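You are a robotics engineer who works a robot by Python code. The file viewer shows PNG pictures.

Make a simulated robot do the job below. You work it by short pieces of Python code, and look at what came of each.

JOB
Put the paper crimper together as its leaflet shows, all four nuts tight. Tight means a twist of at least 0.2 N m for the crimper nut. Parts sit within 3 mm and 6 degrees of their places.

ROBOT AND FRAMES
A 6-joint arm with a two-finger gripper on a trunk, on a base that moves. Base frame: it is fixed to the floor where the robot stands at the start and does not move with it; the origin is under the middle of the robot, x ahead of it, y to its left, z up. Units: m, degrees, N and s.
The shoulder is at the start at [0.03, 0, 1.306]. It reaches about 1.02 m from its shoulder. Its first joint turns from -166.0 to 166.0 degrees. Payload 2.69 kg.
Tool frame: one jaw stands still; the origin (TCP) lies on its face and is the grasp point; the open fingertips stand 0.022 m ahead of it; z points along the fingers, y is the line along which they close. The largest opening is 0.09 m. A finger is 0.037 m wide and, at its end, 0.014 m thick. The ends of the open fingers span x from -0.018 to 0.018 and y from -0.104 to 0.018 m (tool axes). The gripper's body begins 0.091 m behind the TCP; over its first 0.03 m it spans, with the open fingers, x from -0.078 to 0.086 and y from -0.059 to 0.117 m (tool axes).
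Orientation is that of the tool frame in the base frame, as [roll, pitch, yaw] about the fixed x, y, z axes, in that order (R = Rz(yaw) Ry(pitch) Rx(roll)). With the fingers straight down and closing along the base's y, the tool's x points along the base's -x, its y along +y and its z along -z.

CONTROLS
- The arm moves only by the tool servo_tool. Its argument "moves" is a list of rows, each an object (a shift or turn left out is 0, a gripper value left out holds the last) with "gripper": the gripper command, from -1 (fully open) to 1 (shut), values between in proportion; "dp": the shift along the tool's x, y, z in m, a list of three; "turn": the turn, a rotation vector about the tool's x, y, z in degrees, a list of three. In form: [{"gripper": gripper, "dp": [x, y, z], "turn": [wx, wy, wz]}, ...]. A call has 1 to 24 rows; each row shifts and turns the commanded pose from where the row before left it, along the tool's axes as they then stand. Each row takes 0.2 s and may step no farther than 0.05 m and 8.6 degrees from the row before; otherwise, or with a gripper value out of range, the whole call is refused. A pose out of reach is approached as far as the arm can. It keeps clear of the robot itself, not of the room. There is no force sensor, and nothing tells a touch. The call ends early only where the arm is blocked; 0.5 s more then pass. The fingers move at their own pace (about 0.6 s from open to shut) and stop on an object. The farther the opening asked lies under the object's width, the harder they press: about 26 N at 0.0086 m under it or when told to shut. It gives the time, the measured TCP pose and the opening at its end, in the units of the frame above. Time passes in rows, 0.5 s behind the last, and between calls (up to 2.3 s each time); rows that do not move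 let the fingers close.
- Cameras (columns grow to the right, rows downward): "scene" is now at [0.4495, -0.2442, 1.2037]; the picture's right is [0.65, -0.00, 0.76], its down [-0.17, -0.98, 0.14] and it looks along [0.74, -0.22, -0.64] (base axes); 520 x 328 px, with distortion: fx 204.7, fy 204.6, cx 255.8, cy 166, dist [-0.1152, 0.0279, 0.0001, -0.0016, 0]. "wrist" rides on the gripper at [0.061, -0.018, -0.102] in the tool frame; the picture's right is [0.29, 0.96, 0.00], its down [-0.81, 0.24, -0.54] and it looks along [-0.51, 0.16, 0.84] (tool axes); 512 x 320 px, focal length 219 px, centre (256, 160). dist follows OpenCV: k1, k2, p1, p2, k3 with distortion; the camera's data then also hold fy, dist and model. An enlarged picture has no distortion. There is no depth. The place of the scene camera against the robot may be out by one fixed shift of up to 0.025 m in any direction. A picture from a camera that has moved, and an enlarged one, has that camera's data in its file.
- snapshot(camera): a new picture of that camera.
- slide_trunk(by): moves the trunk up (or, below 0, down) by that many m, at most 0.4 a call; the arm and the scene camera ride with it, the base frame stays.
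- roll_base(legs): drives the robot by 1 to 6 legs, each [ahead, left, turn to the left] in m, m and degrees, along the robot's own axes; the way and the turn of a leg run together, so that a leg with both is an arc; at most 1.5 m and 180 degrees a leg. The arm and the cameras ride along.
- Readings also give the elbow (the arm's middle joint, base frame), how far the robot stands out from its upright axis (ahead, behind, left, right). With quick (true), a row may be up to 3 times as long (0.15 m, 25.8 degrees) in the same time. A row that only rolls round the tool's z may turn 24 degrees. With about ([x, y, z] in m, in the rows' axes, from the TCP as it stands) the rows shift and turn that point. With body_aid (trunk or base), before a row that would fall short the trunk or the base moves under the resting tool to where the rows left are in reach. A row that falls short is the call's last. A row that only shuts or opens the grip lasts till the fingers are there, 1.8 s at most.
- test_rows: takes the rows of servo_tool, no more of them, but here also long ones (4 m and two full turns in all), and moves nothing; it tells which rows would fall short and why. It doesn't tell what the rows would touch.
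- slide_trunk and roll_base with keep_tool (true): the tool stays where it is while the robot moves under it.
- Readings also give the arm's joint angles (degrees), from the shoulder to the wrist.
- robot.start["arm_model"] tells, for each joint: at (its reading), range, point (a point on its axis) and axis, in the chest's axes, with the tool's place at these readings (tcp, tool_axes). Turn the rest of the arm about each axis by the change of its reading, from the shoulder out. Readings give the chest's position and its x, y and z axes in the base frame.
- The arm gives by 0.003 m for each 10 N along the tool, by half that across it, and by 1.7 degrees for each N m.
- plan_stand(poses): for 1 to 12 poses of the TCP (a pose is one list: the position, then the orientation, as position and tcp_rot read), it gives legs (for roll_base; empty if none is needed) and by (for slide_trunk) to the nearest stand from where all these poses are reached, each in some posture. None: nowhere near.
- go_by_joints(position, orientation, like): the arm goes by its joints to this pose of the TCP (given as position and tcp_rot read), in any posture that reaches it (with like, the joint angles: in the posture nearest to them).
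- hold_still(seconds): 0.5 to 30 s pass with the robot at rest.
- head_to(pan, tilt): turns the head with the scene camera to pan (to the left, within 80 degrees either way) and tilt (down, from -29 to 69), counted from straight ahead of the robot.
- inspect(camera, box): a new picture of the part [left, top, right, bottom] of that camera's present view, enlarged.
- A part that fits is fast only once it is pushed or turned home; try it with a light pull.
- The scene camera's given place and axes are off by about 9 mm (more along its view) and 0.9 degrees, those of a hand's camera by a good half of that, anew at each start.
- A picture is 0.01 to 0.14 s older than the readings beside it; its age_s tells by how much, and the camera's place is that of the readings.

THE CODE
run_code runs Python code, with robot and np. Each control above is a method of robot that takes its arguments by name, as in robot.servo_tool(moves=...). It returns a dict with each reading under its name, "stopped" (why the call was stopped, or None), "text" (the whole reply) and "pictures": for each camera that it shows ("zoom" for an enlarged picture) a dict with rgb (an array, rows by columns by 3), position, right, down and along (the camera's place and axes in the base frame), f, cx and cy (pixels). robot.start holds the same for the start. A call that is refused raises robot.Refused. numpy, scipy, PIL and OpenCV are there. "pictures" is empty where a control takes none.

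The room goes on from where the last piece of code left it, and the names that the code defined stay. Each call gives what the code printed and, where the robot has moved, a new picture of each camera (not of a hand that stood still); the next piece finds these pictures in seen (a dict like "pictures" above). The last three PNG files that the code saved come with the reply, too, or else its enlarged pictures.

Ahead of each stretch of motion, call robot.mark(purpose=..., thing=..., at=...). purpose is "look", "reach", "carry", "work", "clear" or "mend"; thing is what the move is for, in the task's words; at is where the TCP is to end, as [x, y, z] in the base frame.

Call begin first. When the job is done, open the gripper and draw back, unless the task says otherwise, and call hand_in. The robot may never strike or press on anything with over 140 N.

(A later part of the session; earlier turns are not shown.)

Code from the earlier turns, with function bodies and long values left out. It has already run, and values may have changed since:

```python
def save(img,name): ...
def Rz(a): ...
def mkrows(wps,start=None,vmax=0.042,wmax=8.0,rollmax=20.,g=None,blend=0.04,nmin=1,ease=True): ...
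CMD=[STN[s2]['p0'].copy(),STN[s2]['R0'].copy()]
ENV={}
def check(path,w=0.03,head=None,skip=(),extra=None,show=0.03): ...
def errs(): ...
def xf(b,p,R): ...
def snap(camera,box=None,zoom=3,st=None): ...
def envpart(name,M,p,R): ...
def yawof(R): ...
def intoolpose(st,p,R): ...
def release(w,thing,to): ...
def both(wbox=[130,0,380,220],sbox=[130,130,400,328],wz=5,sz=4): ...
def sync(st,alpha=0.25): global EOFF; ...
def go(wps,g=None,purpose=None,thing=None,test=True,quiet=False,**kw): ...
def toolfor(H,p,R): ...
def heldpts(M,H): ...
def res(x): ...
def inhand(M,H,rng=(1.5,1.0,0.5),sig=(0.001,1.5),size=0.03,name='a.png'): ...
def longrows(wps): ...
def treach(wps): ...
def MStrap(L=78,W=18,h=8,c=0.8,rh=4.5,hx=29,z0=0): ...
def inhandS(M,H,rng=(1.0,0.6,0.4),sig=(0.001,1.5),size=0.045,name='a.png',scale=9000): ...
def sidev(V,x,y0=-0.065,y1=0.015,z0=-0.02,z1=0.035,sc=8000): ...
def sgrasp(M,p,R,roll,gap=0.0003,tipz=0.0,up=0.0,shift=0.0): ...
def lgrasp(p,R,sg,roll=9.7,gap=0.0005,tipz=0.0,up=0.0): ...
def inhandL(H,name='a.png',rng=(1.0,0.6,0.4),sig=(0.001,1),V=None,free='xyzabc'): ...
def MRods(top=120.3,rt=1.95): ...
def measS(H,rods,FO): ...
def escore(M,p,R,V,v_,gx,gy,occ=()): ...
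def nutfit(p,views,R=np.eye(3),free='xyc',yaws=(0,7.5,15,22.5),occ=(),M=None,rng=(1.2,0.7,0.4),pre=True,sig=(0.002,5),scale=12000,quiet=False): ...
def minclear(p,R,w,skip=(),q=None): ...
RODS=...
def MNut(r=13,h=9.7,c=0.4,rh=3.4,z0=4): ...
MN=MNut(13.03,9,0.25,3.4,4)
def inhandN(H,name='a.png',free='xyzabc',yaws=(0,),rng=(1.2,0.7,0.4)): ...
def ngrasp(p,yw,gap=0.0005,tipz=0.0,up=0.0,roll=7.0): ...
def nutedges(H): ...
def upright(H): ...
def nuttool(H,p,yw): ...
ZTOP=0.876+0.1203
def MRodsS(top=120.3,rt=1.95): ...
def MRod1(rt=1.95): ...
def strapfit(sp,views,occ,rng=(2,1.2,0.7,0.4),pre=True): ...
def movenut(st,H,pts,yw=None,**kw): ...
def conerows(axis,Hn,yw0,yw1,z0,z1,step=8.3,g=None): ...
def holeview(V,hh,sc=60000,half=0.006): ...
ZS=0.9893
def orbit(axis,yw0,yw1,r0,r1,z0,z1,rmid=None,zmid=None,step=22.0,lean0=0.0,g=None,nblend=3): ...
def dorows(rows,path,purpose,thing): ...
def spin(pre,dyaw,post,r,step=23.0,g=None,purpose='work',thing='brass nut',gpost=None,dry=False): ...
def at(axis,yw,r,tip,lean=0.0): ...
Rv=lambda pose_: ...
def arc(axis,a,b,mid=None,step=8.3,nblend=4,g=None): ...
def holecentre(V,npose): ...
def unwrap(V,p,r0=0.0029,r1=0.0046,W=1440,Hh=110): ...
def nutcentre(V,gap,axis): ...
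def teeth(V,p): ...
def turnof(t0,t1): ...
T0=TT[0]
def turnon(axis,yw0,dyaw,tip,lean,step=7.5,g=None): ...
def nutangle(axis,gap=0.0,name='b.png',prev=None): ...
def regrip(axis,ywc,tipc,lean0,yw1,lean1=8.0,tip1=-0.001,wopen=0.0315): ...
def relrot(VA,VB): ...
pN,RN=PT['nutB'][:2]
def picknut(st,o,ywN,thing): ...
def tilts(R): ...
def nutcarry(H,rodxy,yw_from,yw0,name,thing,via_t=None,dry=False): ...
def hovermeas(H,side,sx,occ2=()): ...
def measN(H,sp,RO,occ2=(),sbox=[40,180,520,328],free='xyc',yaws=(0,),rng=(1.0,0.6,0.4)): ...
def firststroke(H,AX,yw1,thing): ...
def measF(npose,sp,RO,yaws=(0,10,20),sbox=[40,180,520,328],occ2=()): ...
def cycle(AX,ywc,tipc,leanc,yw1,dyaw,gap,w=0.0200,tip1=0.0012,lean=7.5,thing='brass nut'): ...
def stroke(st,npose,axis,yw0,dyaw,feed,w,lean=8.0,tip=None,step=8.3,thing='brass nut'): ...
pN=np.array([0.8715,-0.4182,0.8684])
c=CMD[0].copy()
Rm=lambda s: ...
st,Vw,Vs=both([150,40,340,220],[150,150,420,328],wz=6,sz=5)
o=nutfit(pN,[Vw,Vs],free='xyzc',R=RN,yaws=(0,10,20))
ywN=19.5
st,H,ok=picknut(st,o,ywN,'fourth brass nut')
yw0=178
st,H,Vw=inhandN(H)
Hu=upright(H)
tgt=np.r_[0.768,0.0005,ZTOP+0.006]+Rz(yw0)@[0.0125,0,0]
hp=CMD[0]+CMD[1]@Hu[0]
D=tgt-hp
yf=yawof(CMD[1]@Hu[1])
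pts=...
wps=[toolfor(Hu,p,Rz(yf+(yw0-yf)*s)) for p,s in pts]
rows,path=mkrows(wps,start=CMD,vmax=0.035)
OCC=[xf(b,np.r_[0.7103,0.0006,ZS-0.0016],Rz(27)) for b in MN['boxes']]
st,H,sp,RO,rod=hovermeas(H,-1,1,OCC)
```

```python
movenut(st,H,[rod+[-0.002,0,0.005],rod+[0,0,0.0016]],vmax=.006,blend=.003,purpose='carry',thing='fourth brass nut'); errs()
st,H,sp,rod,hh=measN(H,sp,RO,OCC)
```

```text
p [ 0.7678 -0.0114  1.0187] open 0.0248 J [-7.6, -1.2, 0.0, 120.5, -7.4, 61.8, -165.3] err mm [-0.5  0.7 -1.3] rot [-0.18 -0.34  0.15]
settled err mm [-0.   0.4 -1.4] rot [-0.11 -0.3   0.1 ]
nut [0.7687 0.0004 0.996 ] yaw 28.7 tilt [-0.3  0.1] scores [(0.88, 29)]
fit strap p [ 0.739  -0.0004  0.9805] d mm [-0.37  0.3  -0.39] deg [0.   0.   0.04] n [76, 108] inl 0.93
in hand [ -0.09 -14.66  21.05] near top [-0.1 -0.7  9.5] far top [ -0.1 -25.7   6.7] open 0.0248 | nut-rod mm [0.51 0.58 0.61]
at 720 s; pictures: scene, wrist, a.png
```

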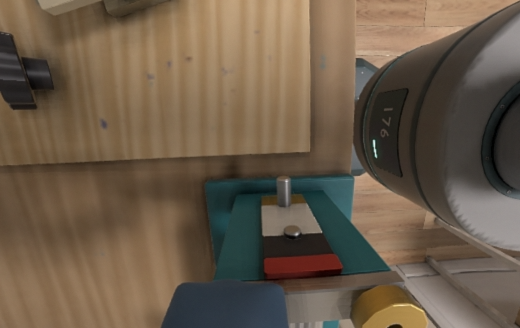

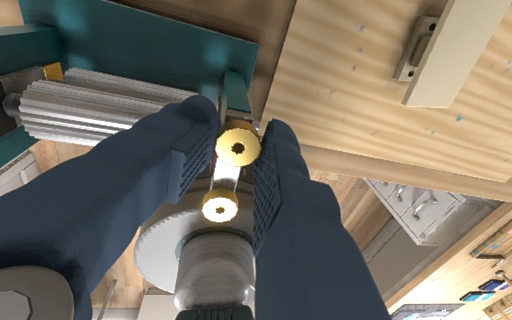

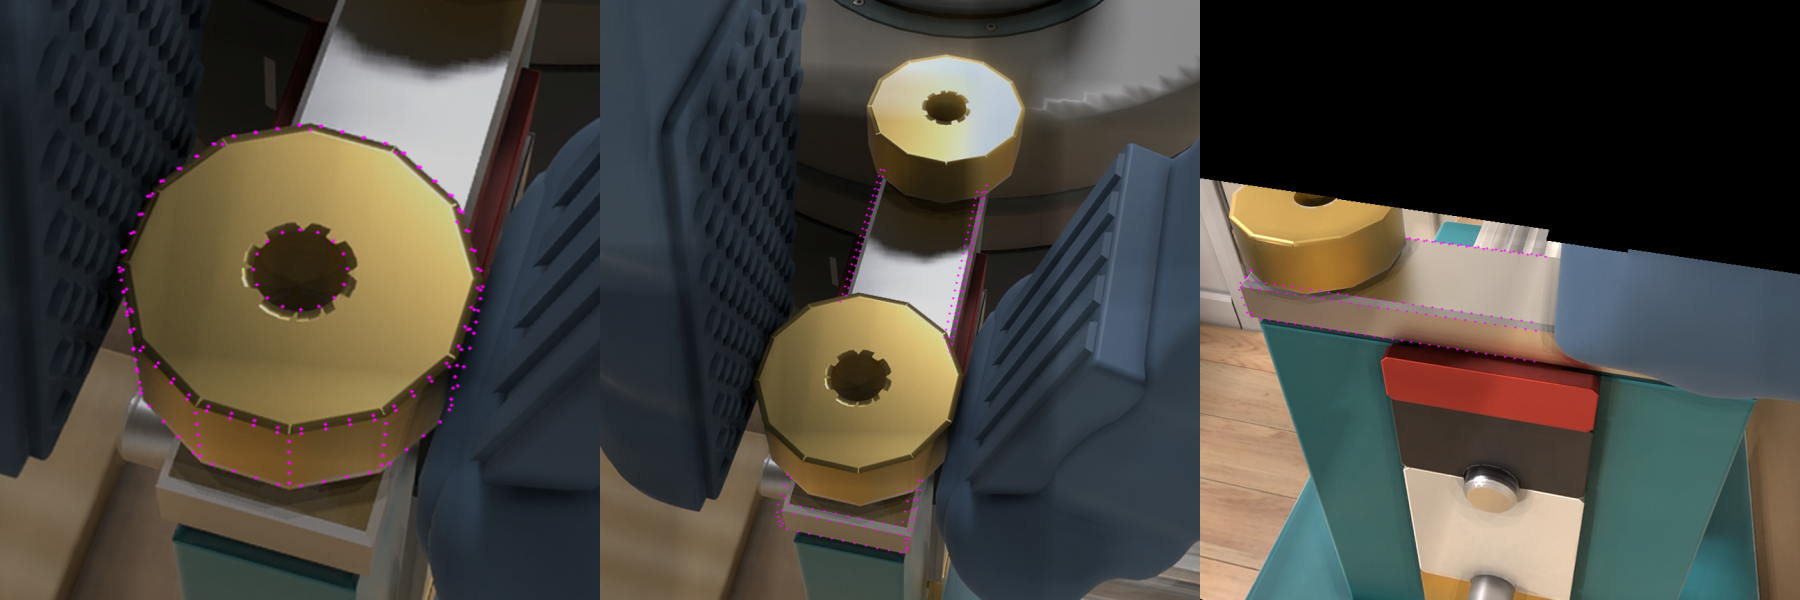

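```python
H_hover=H
movenut(st,H,[rod+[0,0,-0.0005],rod+[0,0,-0.0046]],vmax=.003,blend=0.001,purpose='carry',thing='fourth brass nut'); errs()
st,H,sp,rod,hh=measN(H,sp,RO,OCC)
print('marks before',turnof(T0,teeth(snap('wrist',[190,95,290,195],zoom=6,st=st),hh[0])), rod)
```

```text
p [ 0.7679 -0.0139  1.0177] open 0.0248 J [-7.3, -0.9, 0.0, 120.4, -7.2, 61.9, -165.8] err mm [ 0.1 -1.5  4.3] rot [0.04 0.05 0.25]
settled err mm [-0.  -1.   4.5] rot [0.05 0.11 0.08]
nut [ 0.768  -0.0012  0.9953] yaw 28.6 tilt [ 0.1 -0. ] scores [(0.89, 29)]
fit strap p [0.7391 0.0001 0.9806] d mm [ 0.09 -0.05  0.12] deg [0.   0.   0.02] n [106, 99] inl 0.98
in hand [ -0.14 -14.62  21.05] near top [-0.1 -0.6  9.5] far top [ -0.2 -25.7   6.7] open 0.0248 | nut-rod mm [-0.21 -1.5  -0.21]
marks before [(220.0, np.float64(0.53)), (308.5, np.float64(0.47)), (42.5, np.float64(0.31))] [0.7682 0.0003 0.9955]
at 721 s; pictures: scene, wrist, a.png
```

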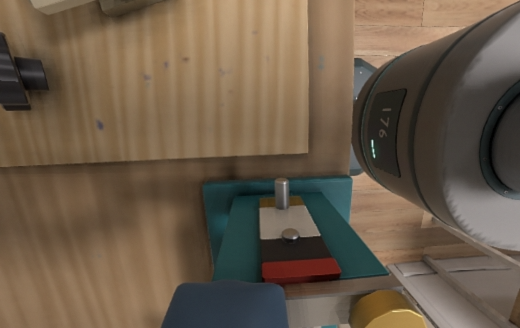

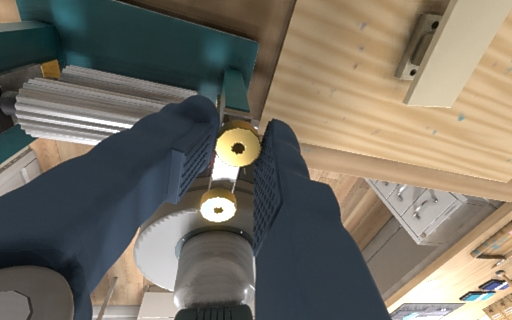

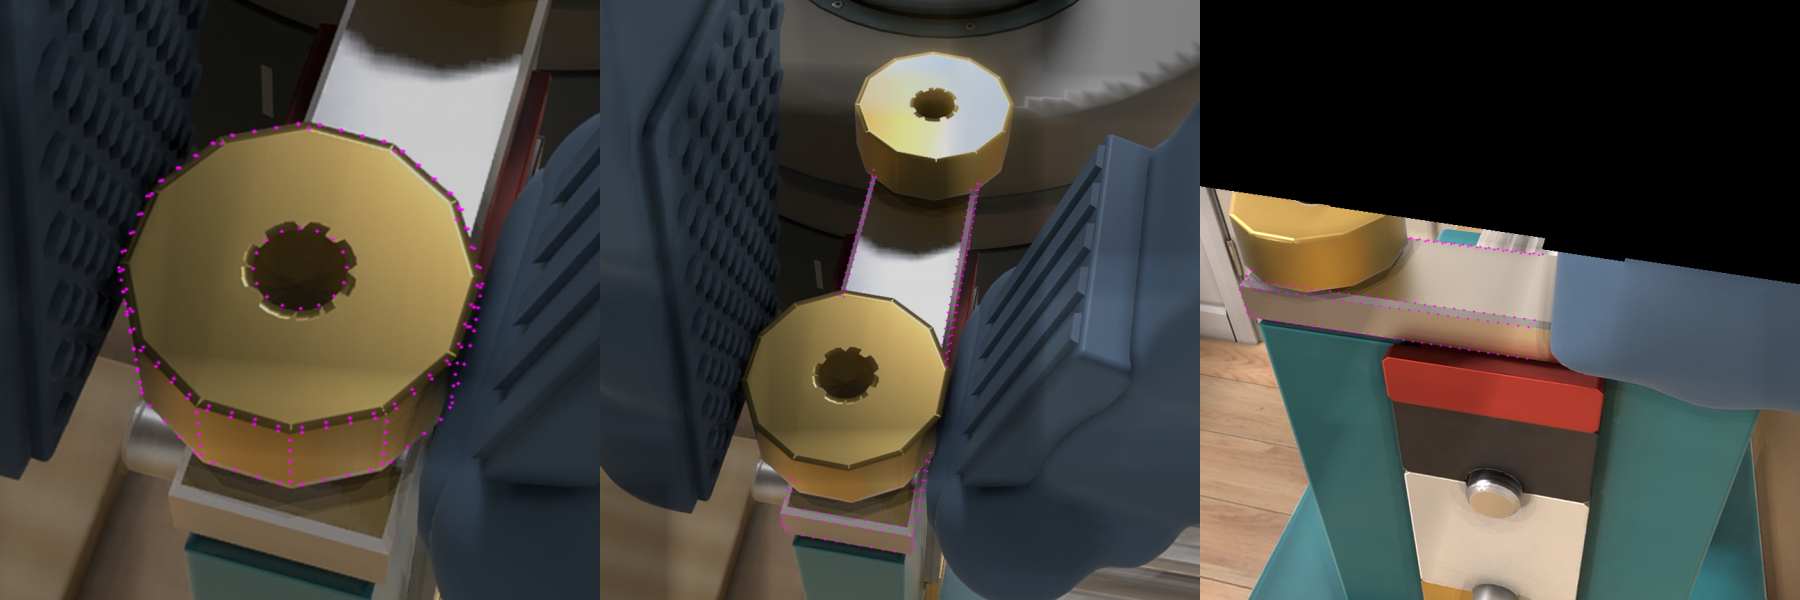

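```python
go([(CMD[0]+[0.0002,0.0018,0.0012],CMD[1])],vmax=.002,purpose='carry',thing='fourth brass nut'); errs()
st,H,sp,rod,hh=measN(H,sp,RO,OCC)
```

```text
p [ 0.7686 -0.011   1.0139] open 0.0248 J [-7.8, -0.6, 0.0, 120.6, -7.5, 61.7, -165.1] err mm [ 0.5 -0.4 -0.7] rot [-0.35  0.27  0.05]
settled err mm [ 0.5 -0.6 -0.5] rot [-0.17  0.26 -0.11]
nut [0.7686 0.001  0.9915] yaw 28.5 tilt [0.3 0.2] scores [(0.87, 28)]
fit strap p [0.7392 0.0003 0.9804] d mm [ 0.14  0.23 -0.2 ] deg [ 0.   0.  -0.3] n [84, 109] inl 0.96
in hand [ -0.3  -14.64  21.05] near top [-0.3 -0.7  9.5] far top [ -0.3 -25.7   6.7] open 0.0248 | nut-rod mm [ 0.2   0.17 -3.81]
at 722 s; pictures: scene, wrist, a.png
```

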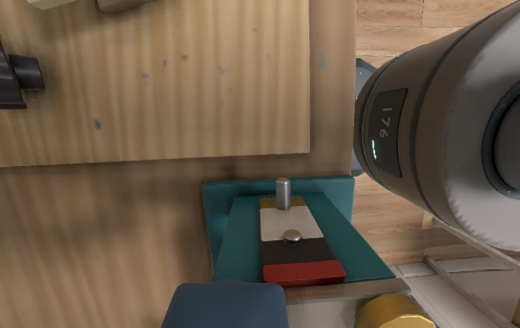

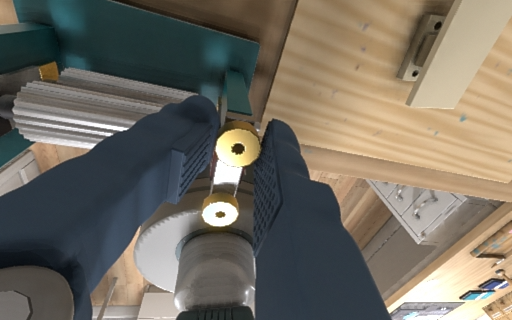

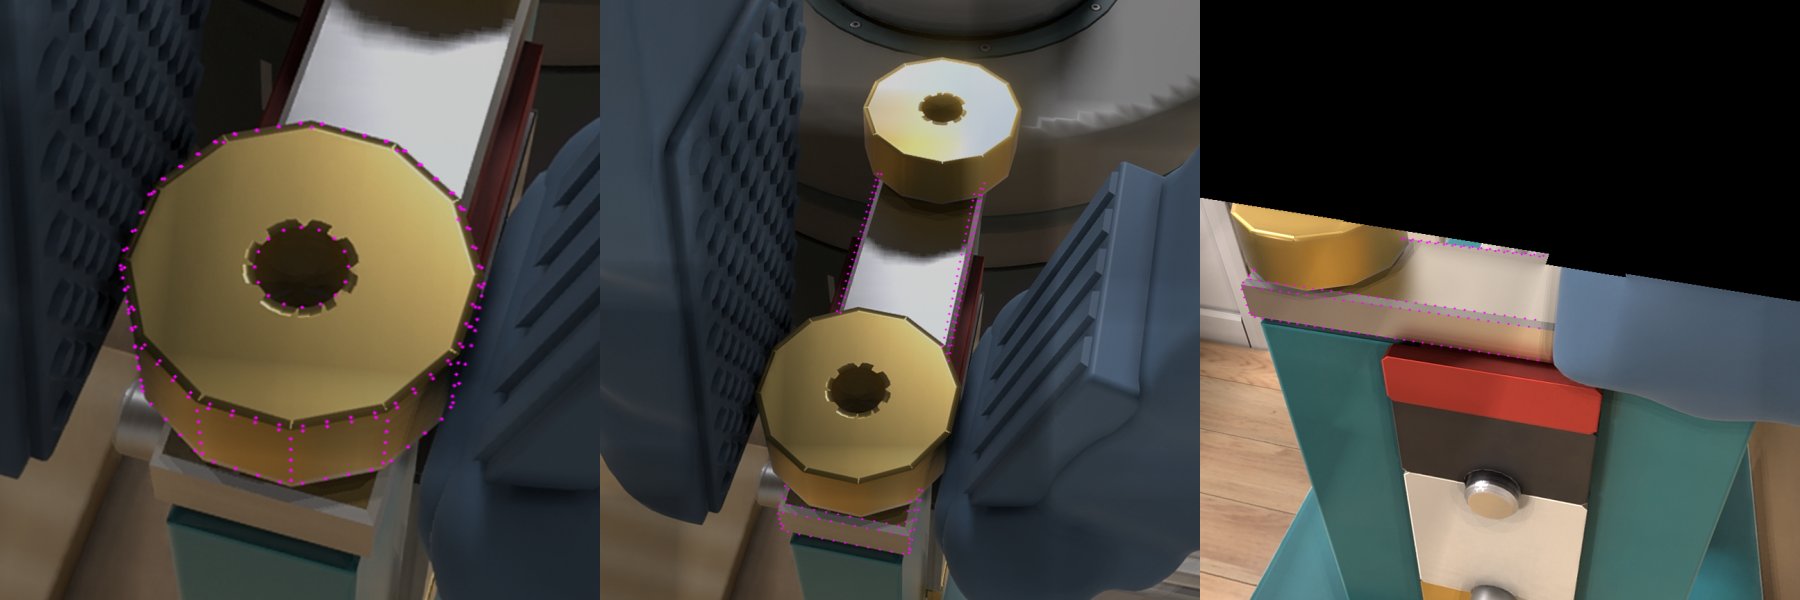

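```python
AX=np.array([0.7684,0.0005])
Hn=upright(H_hover); ywc=yawof(CMD[1]@Hn[1])%360; zc=(CMD[0]+CMD[1]@Hn[0])[2]; print(ywc,zc)
rows,path,off=conerows(AX,Hn,ywc,-150,zc,zc-0.0014); print(len(rows),off)
check(path,0.024,show=0.012,skip=tuple(k for k in ENV if k[:2] in('sL','sR','rL','rR','ro','fL','fR')))
dorows(rows,path,'work','fourth brass nut'); errs()
npose=(np.r_[AX,hh[0][2]-0.0009],hh[1]@Rz(-328))
st,npose,sp,rod=measF(npose,sp,RO,occ2=OCC)
```

```text
178.04688822217457 0.9920041226377616
41 [-0.      0.0012  0.    ]
J range [  -7.   -3.  119.   -7.   53. -161.] [ -3.   1. 123.   8.  66. 162.]
[]
p [ 0.7739 -0.0086  1.015 ] open 0.0236 J [-7.3, -1.8, 0.0, 121.9, -6.9, 58.1, 162.5] err mm [-0.7  1.4  1.8] rot [ 0.04  0.2  -0.1 ]
settled err mm [-0.9  0.7  1.7] rot [ 0.12  0.41 -0.06]
fit strap p [0.7388 0.0007 0.981 ] d mm [ 0.03 -0.16  0.53] deg [0.   0.   0.81] n [73, 66] inl 0.96
nut [0.7682 0.0007 0.9911] yaw 22.9 tilt [0. 0.] scores [(0.73, 30), (0.72, 12), (0.78, 23)]
gap over strap 2.14 mm | side miss 0.11 | near top [ 0.1 -0.  10.9] far top [  0.1 -25.1   8.2] flat vs pad -7.1 deg | tip over strap 4.1 open 0.0236 rod [0.7679 0.0008 0.9959] marks [(271.5, np.float64(0.45)), (56.0, np.float64(0.38)), (4.5, np.float64(0.34))]
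at 731 s; pictures: scene, wrist, b.png, a.png
```

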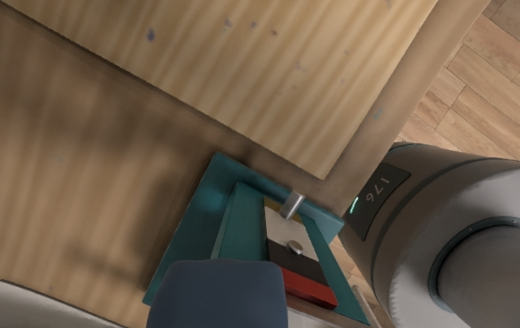

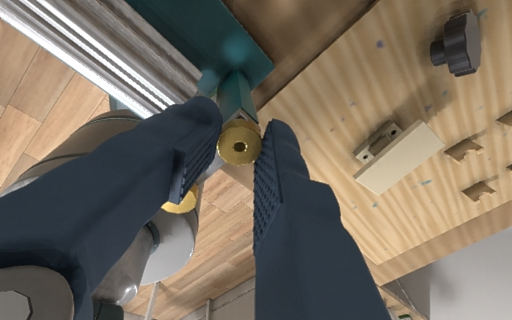

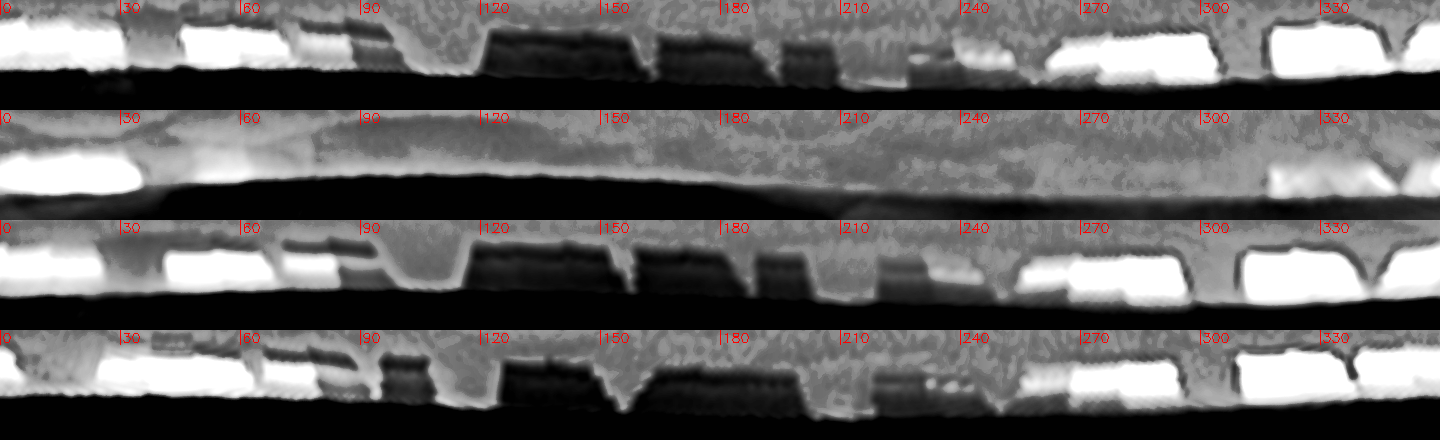

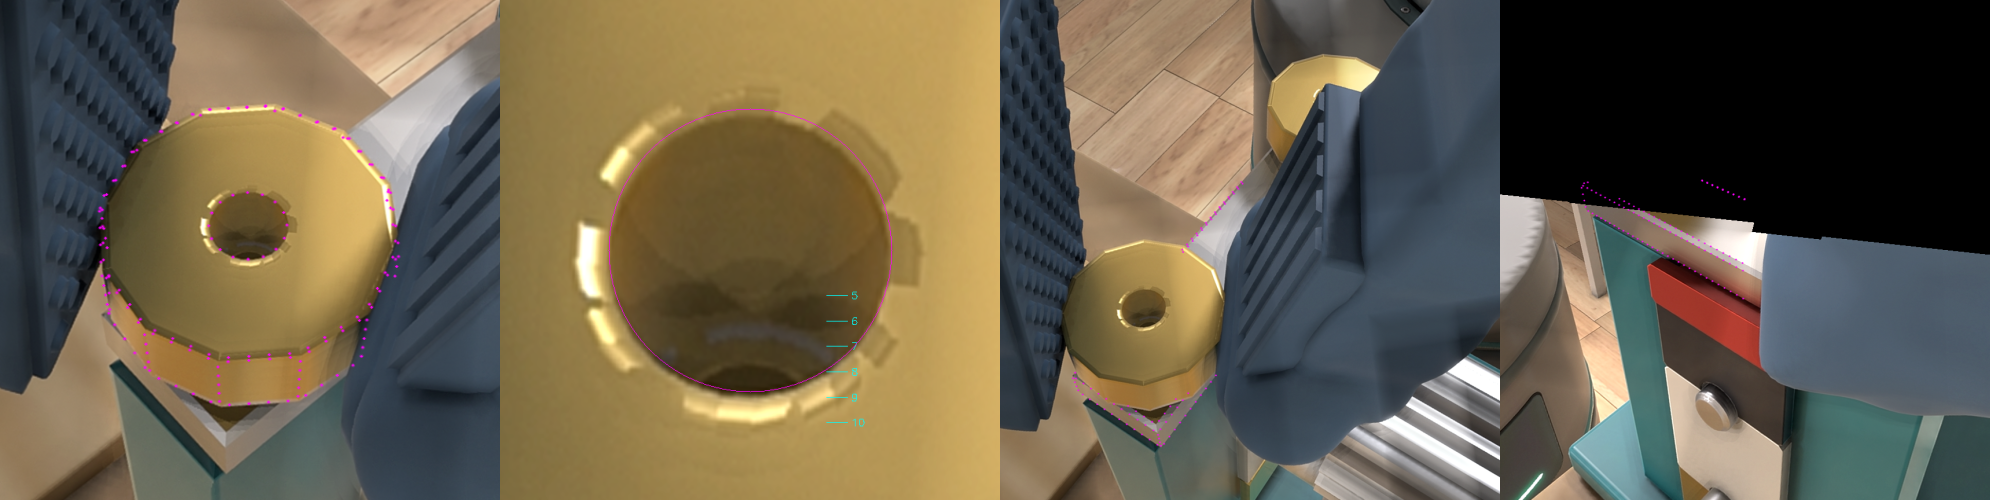

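```python
AX=np.array([0.7683,0.0005])
ywc=-150; tipc=(CMD[0]+CMD[1]@[0,0,0.022])[2]-ZS; print(tipc)
ywc,tipc,np_=cycle(AX,ywc,tipc,6.3,182,336,0.0022,tip1=0.0018,thing='fourth brass nut')
st,npose,sp,rod=measF(np_,sp,RO,occ2=OCC)
```

```text
0.0020025133584726795
p [ 0.7704 -0.0126  1.0129] open 0.0315 J [-8.2, -0.6, 0.0, 120.8, -8.8, 61.2, -167.9] err mm [ 1.7 -0.9 -0. ] rot [-0.2   0.09  0.  ]
settled err mm [ 1.6 -0.5  0.5] rot [-0.14  0.18  0.01]
tool yaw -178.0 nut yaw 22.6 marks at [(273.0, np.float64(0.71)), (5.0, np.float64(0.44)), (226.5, np.float64(0.21))] open 0.0315 near top [-0.2 -1.9  9.1] far top [ -0.2 -26.9   5.7]
p [ 0.773  -0.0088  1.0134] open 0.0232 J [-8.1, -1.7, 0.0, 122.2, -8.4, 57.9, 167.9] err mm [-0.3  1.   1.5] rot [-0.04  0.31  0.2 ]
settled err mm [-0.6  0.4  0.7] rot [0.09 0.28 0.16]
tip was 2.3
fit strap p [0.7387 0.0007 0.9803] d mm [-0.08  0.49 -0.64] deg [ 0.   0.  -0.8] n [60, 59] inl 0.98
nut [0.768  0.0007 0.9896] yaw 4.3 tilt [0. 0.] scores [(0.75, 15), (0.8, 1), (0.83, 4)]
gap over strap 1.31 mm | side miss 0.09 | near top [ 0.1  0.1 10.1] far top [  0.1 -24.9   6.9] flat vs pad 8.1 deg | tip over strap 2.5 open 0.0232 rod [0.7678 0.0007 0.9952] marks [(315.5, np.float64(0.6)), (169.0, np.float64(0.27)), (61.0, np.float64(0.23))]
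at 750 s; pictures: scene, wrist, b.png, a.png
```

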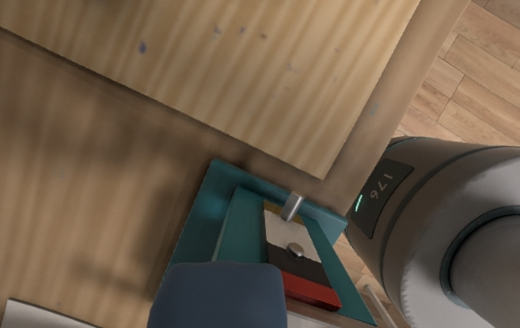

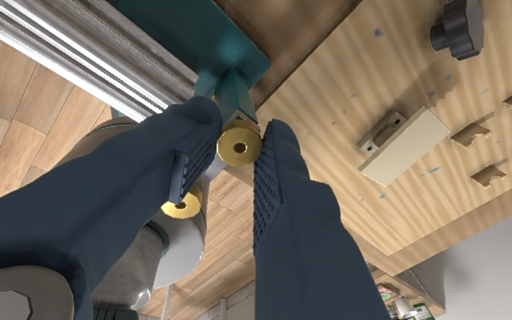

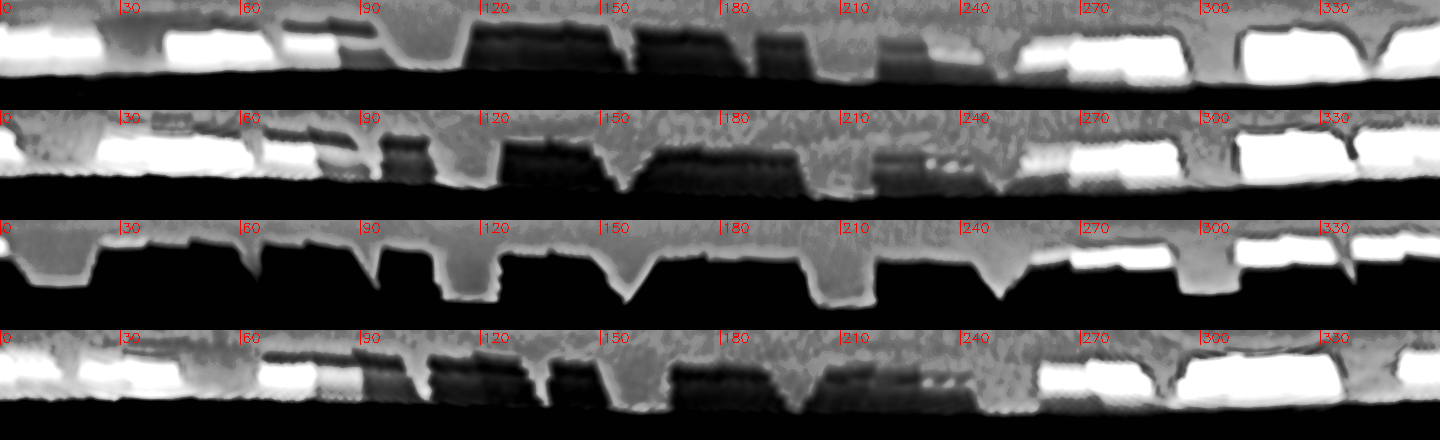

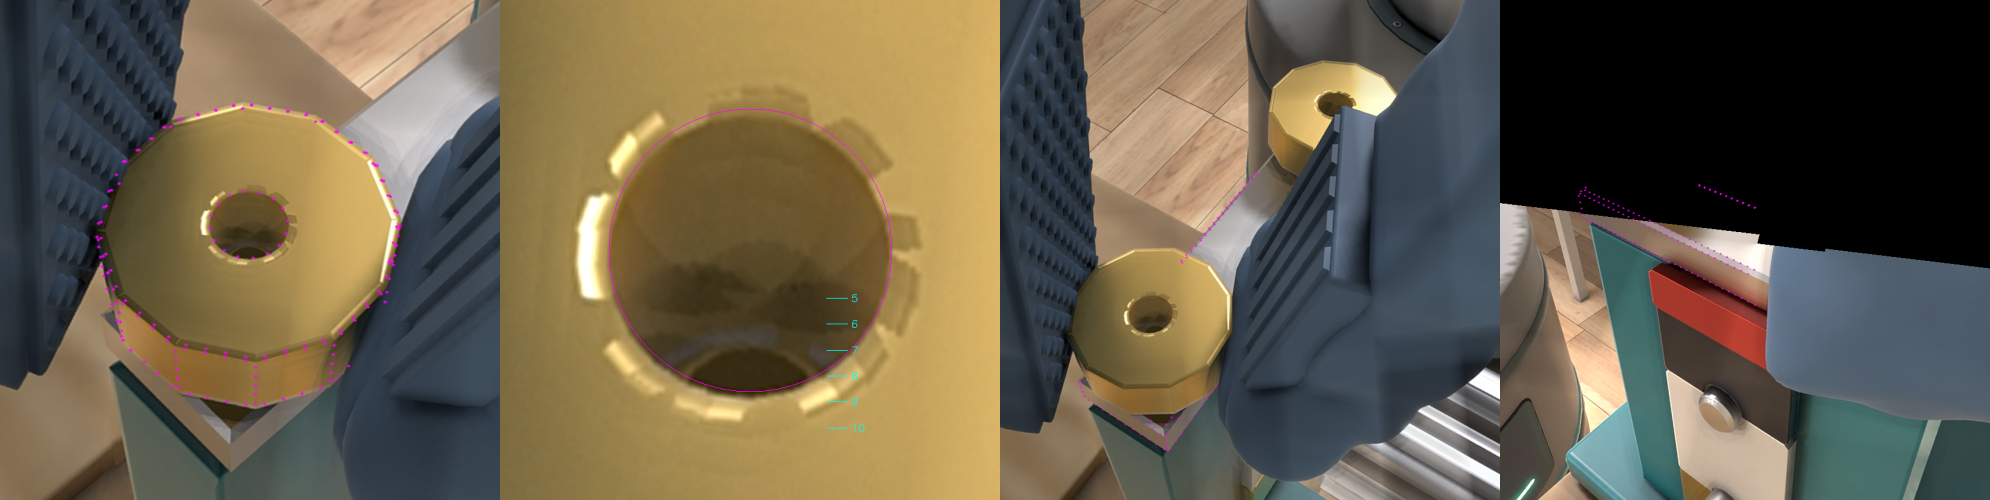

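```python
ywc,tipc,np_=cycle(AX,ywc,tipc,7.5,182,336,0.0012,tip1=0.0012,thing='fourth brass nut')
st,npose,sp,rod=measF(np_,sp,RO,occ2=OCC)
ywc,tipc,np_=cycle(AX,ywc,tipc,7.5,182,336,0.0003,tip1=0.0012,thing='fourth brass nut')
st,npose,sp,rod=measF(np_,sp,RO,occ2=OCC)
```

```text
p [ 0.7683 -0.0115  1.0128] open 0.0317 J [-8.3, -0.8, 0.0, 121.3, -8.9, 60.7, -167.9] err mm [-0.4  0.2  0.5] rot [-0.3  -0.11  0.2 ]
settled err mm [-0.4 -0.3  0.8] rot [-0.12 -0.02  0.08]
tool yaw -177.9 nut yaw 3.8 marks at [(314.5, np.float64(0.82)), (50.0, np.float64(0.32)), (105.5, np.float64(0.23))] open 0.0317 near top [-0.5 -1.8  9.8] far top [ -0.5 -26.8   6.4]
p [ 0.7735 -0.0104  1.0116] open 0.0249 J [-8.2, -1.9, 0.0, 122.4, -8.6, 57.5, 168.3] err mm [ 0.1 -0.5 -0.3] rot [-0.09 -0.04  0.  ]
settled err mm [ 0.2 -0.7 -0. ] rot [ 0.08  0.01 -0.12]
tip was 2.0
fit strap p [ 0.739  -0.0001  0.98  ] d mm [-0.22  0.26 -0.3 ] deg [ 0.    0.   -0.64] n [72, 59] inl 0.96
nut [0.7685 0.0002 0.989 ] yaw 29.6 tilt [0. 0.] scores [(0.84, 30), (0.79, 6), (0.73, 17)]
gap over strap 0.48 mm | side miss 0.05 | near top [-0.2 -0.6 10.4] far top [ -0.2 -25.5   7.1] flat vs pad 3.7 deg | tip over strap 2.0 open 0.0249 rod [0.7681 0.0001 0.9949] marks [(341.5, np.float64(0.64)), (249.0, np.float64(0.3)), (254.5, np.float64(0.28))]
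p [ 0.7696 -0.0112  1.0125] open 0.0310 J [-8.3, -0.5, 0.0, 121.1, -8.9, 61.0, -167.8] err mm [0.9 0.5 0.2] rot [-0.31  0.29  0.2 ]
settled err mm [ 0.6 -0.2 -0.6] rot [-0.31  0.25 -0.04]
tool yaw -178.0 nut yaw 0.7 marks at [(342.5, np.float64(0.94)), (74.0, np.float64(0.25)), (248.5, np.float64(0.18))] open 0.031 near top [-0.  -1.9  9.2] far top [ -0.  -26.8   5.8]
p [ 0.7726 -0.0095  1.012 ] open 0.0236 J [-8.1, -1.7, 0.0, 122.3, -8.4, 57.7, 167.9] err mm [-0.7  0.3  0.1] rot [0.05 0.36 0.2 ]
settled err mm [-0.5  0.3  0.1] rot [0.09 0.3  0.12]
tip was 0.6
fit strap p [ 0.7381 -0.      0.9798] d mm [ 0.12  0.06 -0.2 ] deg [ 0.    0.   -0.25] n [54, 29] inl 0.90
nut [0.7677 0.0002 0.9882] yaw 22.3 tilt [0. 0.] scores [(0.78, 22), (0.72, 3), (0.77, 15)]
gap over strap -0.28 mm | side miss 0.05 | near top [-0.8  0.2 11.6] far top [ -0.8 -24.8   8.4] flat vs pad -3.8 deg | tip over strap 2.4 open 0.0236 rod [ 0.7672 -0.      0.9947] marks [(1.0, np.float64(0.66)), (156.0, np.float64(0.32)), (50.5, np.float64(0.31))]
at 789 s; pictures: scene, wrist, b.png, a.png
```

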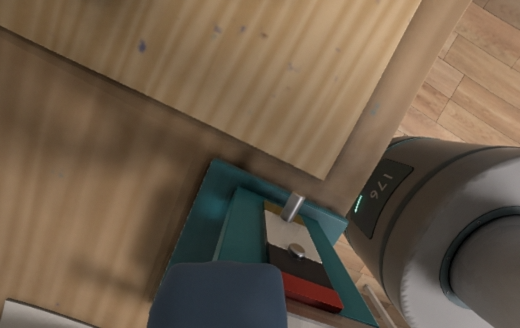

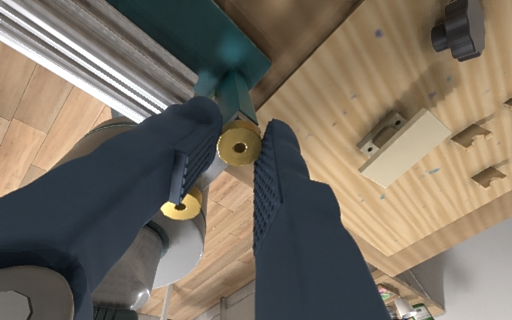

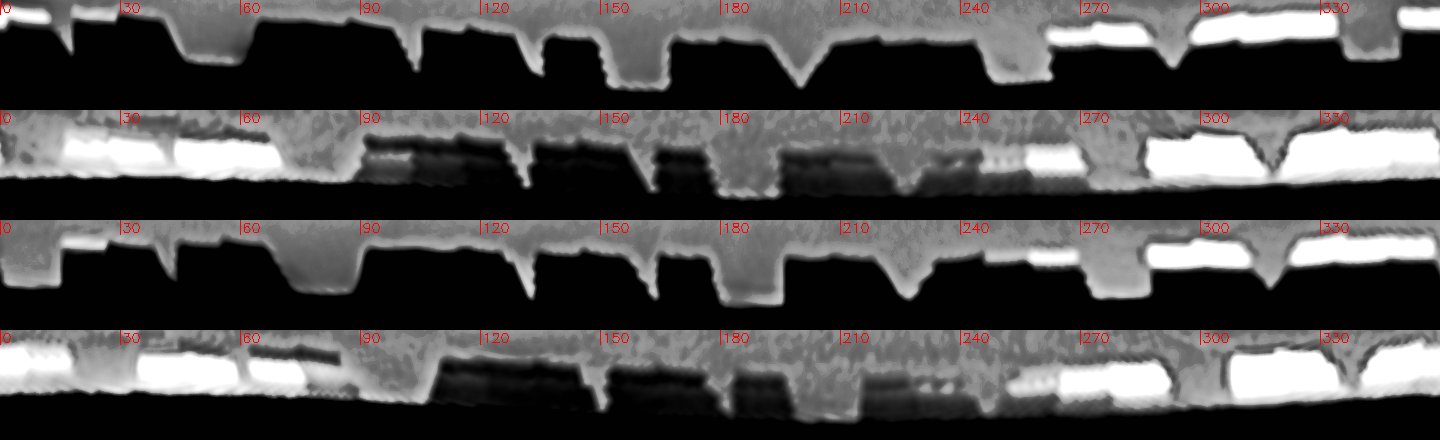

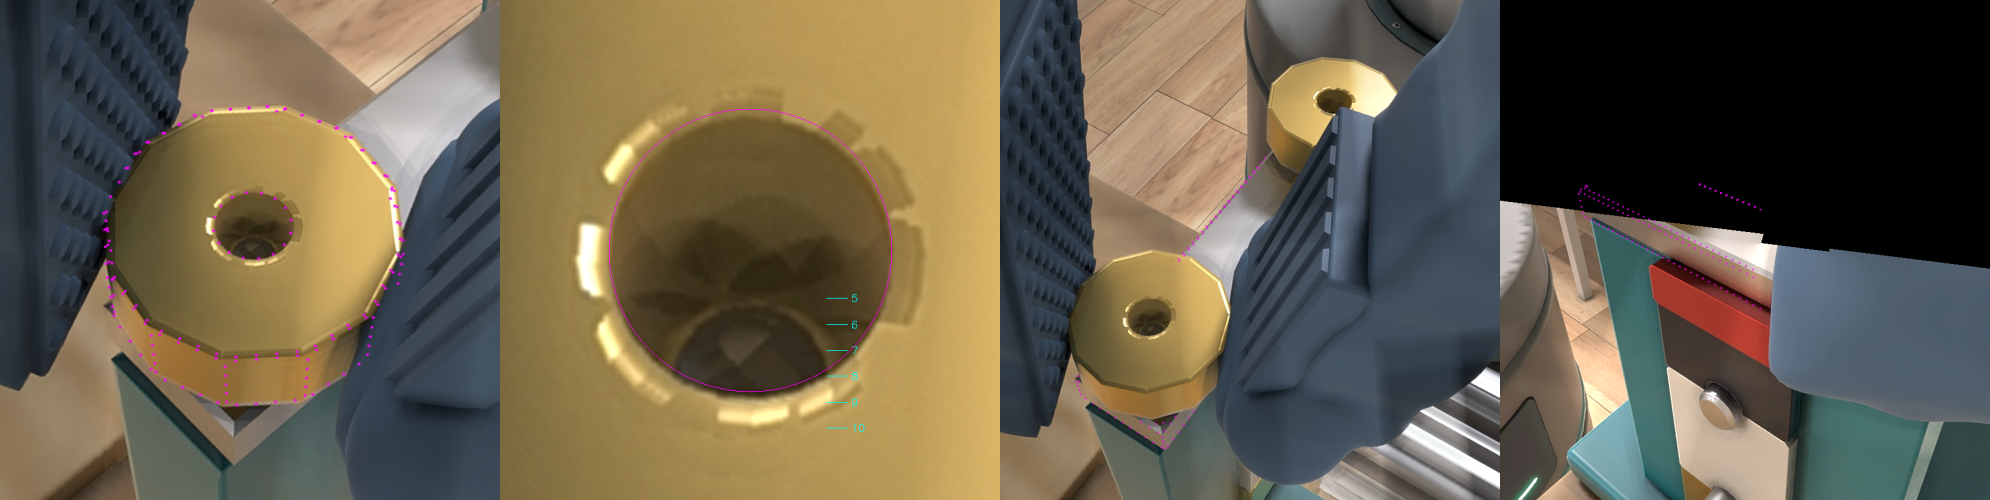

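```python
regrip(AX,ywc,tipc,7.5,182,lean1=8,tip1=0.0010)
st,npose,t=nutangle(AX,-0.0004)
Hc=intoolpose(st,*npose); assert abs(Hc[0][0])<0.0045 and -0.021<Hc[0][1]<-0.012, Hc[0]
ywc,tipc=stroke(st,npose,AX,182,292,0.0005,0.0,lean=8,tip=0.0004,thing='fourth brass nut')
st,npose,t=nutangle(AX,-0.0011)
```

```text
p [ 0.7693 -0.0128  1.0109] open 0.0317 J [-8.5, -0.5, 0.0, 121.3, -9.5, 60.8, -167.5] err mm [ 0.5 -1.2 -1.2] rot [-0.4   0.08  0.4 ]
settled err mm [ 0.3 -1.5 -1.4] rot [-0.31  0.22  0.16]
tool yaw -177.8 nut yaw 19.9 marks at [(1.5, np.float64(0.98)), (154.5, np.float64(0.19)), (208.5, np.float64(0.17))] open 0.0317 near top [ 0.1 -2.7  8.8] far top [  0.1 -27.6   5.2]
p [ 0.7792 -0.0044  1.0112] open 0.0250 J [-6.7, -3.4, 0.0, 124.4, -4.6, 52.2, 120.6] err mm [ 0.2 -1.   0.2] rot [0.16 0.15 0.3 ]
settled err mm [-0.5 -1.1 -0.1] rot [0.06 0.27 0.18]
tip was -0.3
tool yaw -109.8 nut yaw 10.6 marks at [(117.5, np.float64(0.34)), (224.5, np.float64(0.27)), (318.5, np.float64(0.22))] open 0.025 near top [ 0.8 -0.5 10. ] far top [  0.8 -25.5   6.6]
at 808 s; pictures: scene, wrist, b.png, a.png
```

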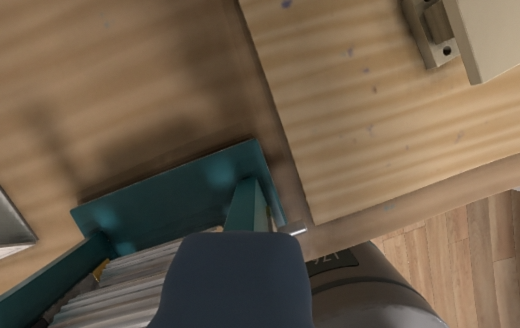

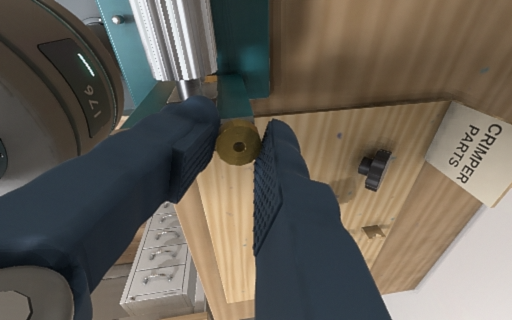

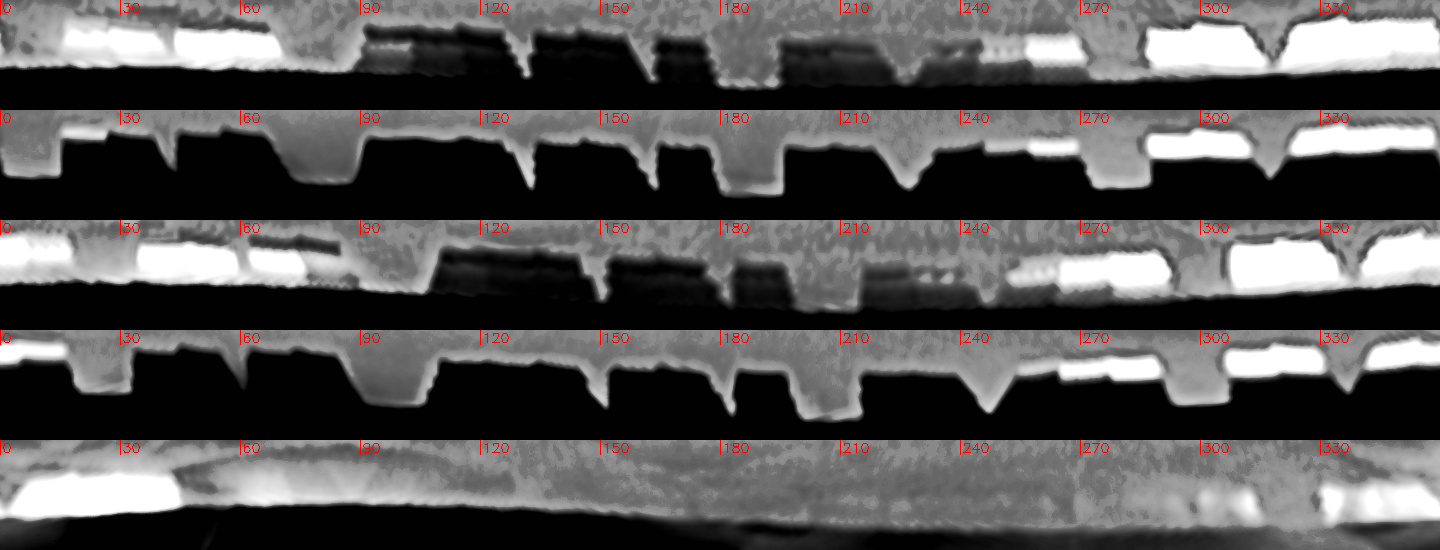

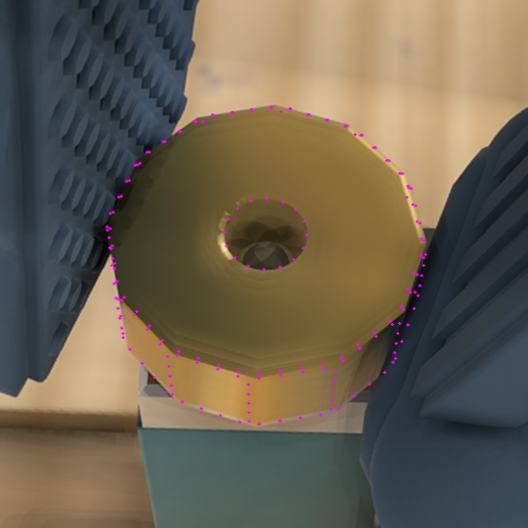

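```python
ywc=turnon(AX,ywc,44,0.0002,8.0,step=6)
st,npose,t=nutangle(AX,-0.0011)
st,npose,sp,rod=measF(npose,sp,RO,occ2=OCC)
```

```text
p [ 0.774  -0.0089  1.0108] open 0.0250 J [-8.4, -1.7, 0.0, 122.5, -9.2, 57.4, 168.7] err mm [ 0.7  0.9 -0.5] rot [-0.04  0.09  0.2 ]
settled err mm [ 0.2 -0.4 -0.6] rot [-0.04  0.22  0.17]
tool yaw -153.8 nut yaw 10.3 marks at [(116.0, np.float64(0.4)), (147.0, np.float64(0.39)), (289.0, np.float64(0.37))] open 0.025 near top [ 0.8 -0.5  9.8] far top [  0.7 -25.5   6.3]
fit strap p [0.7392 0.     0.9796] d mm [ 0.13  0.02 -0.23] deg [0.  0.  0.1] n [67, 25] inl 0.85
nut [0.7688 0.0006 0.9877] yaw 10.8 tilt [0. 0.] scores [(0.82, 11), (0.77, 19), (0.74, 1)]
gap over strap -0.92 mm | side miss 0.03 | near top [-0.  -0.4 11.1] far top [ -0.1 -25.4   7.6] flat vs pad 14.7 deg | tip over strap 1.3 open 0.025 rod [0.7684 0.0001 0.9945] marks [(116.5, np.float64(0.43)), (289.0, np.float64(0.39)), (147.5, np.float64(0.33))]
at 810 s; pictures: scene, wrist, b.png, a.png
```

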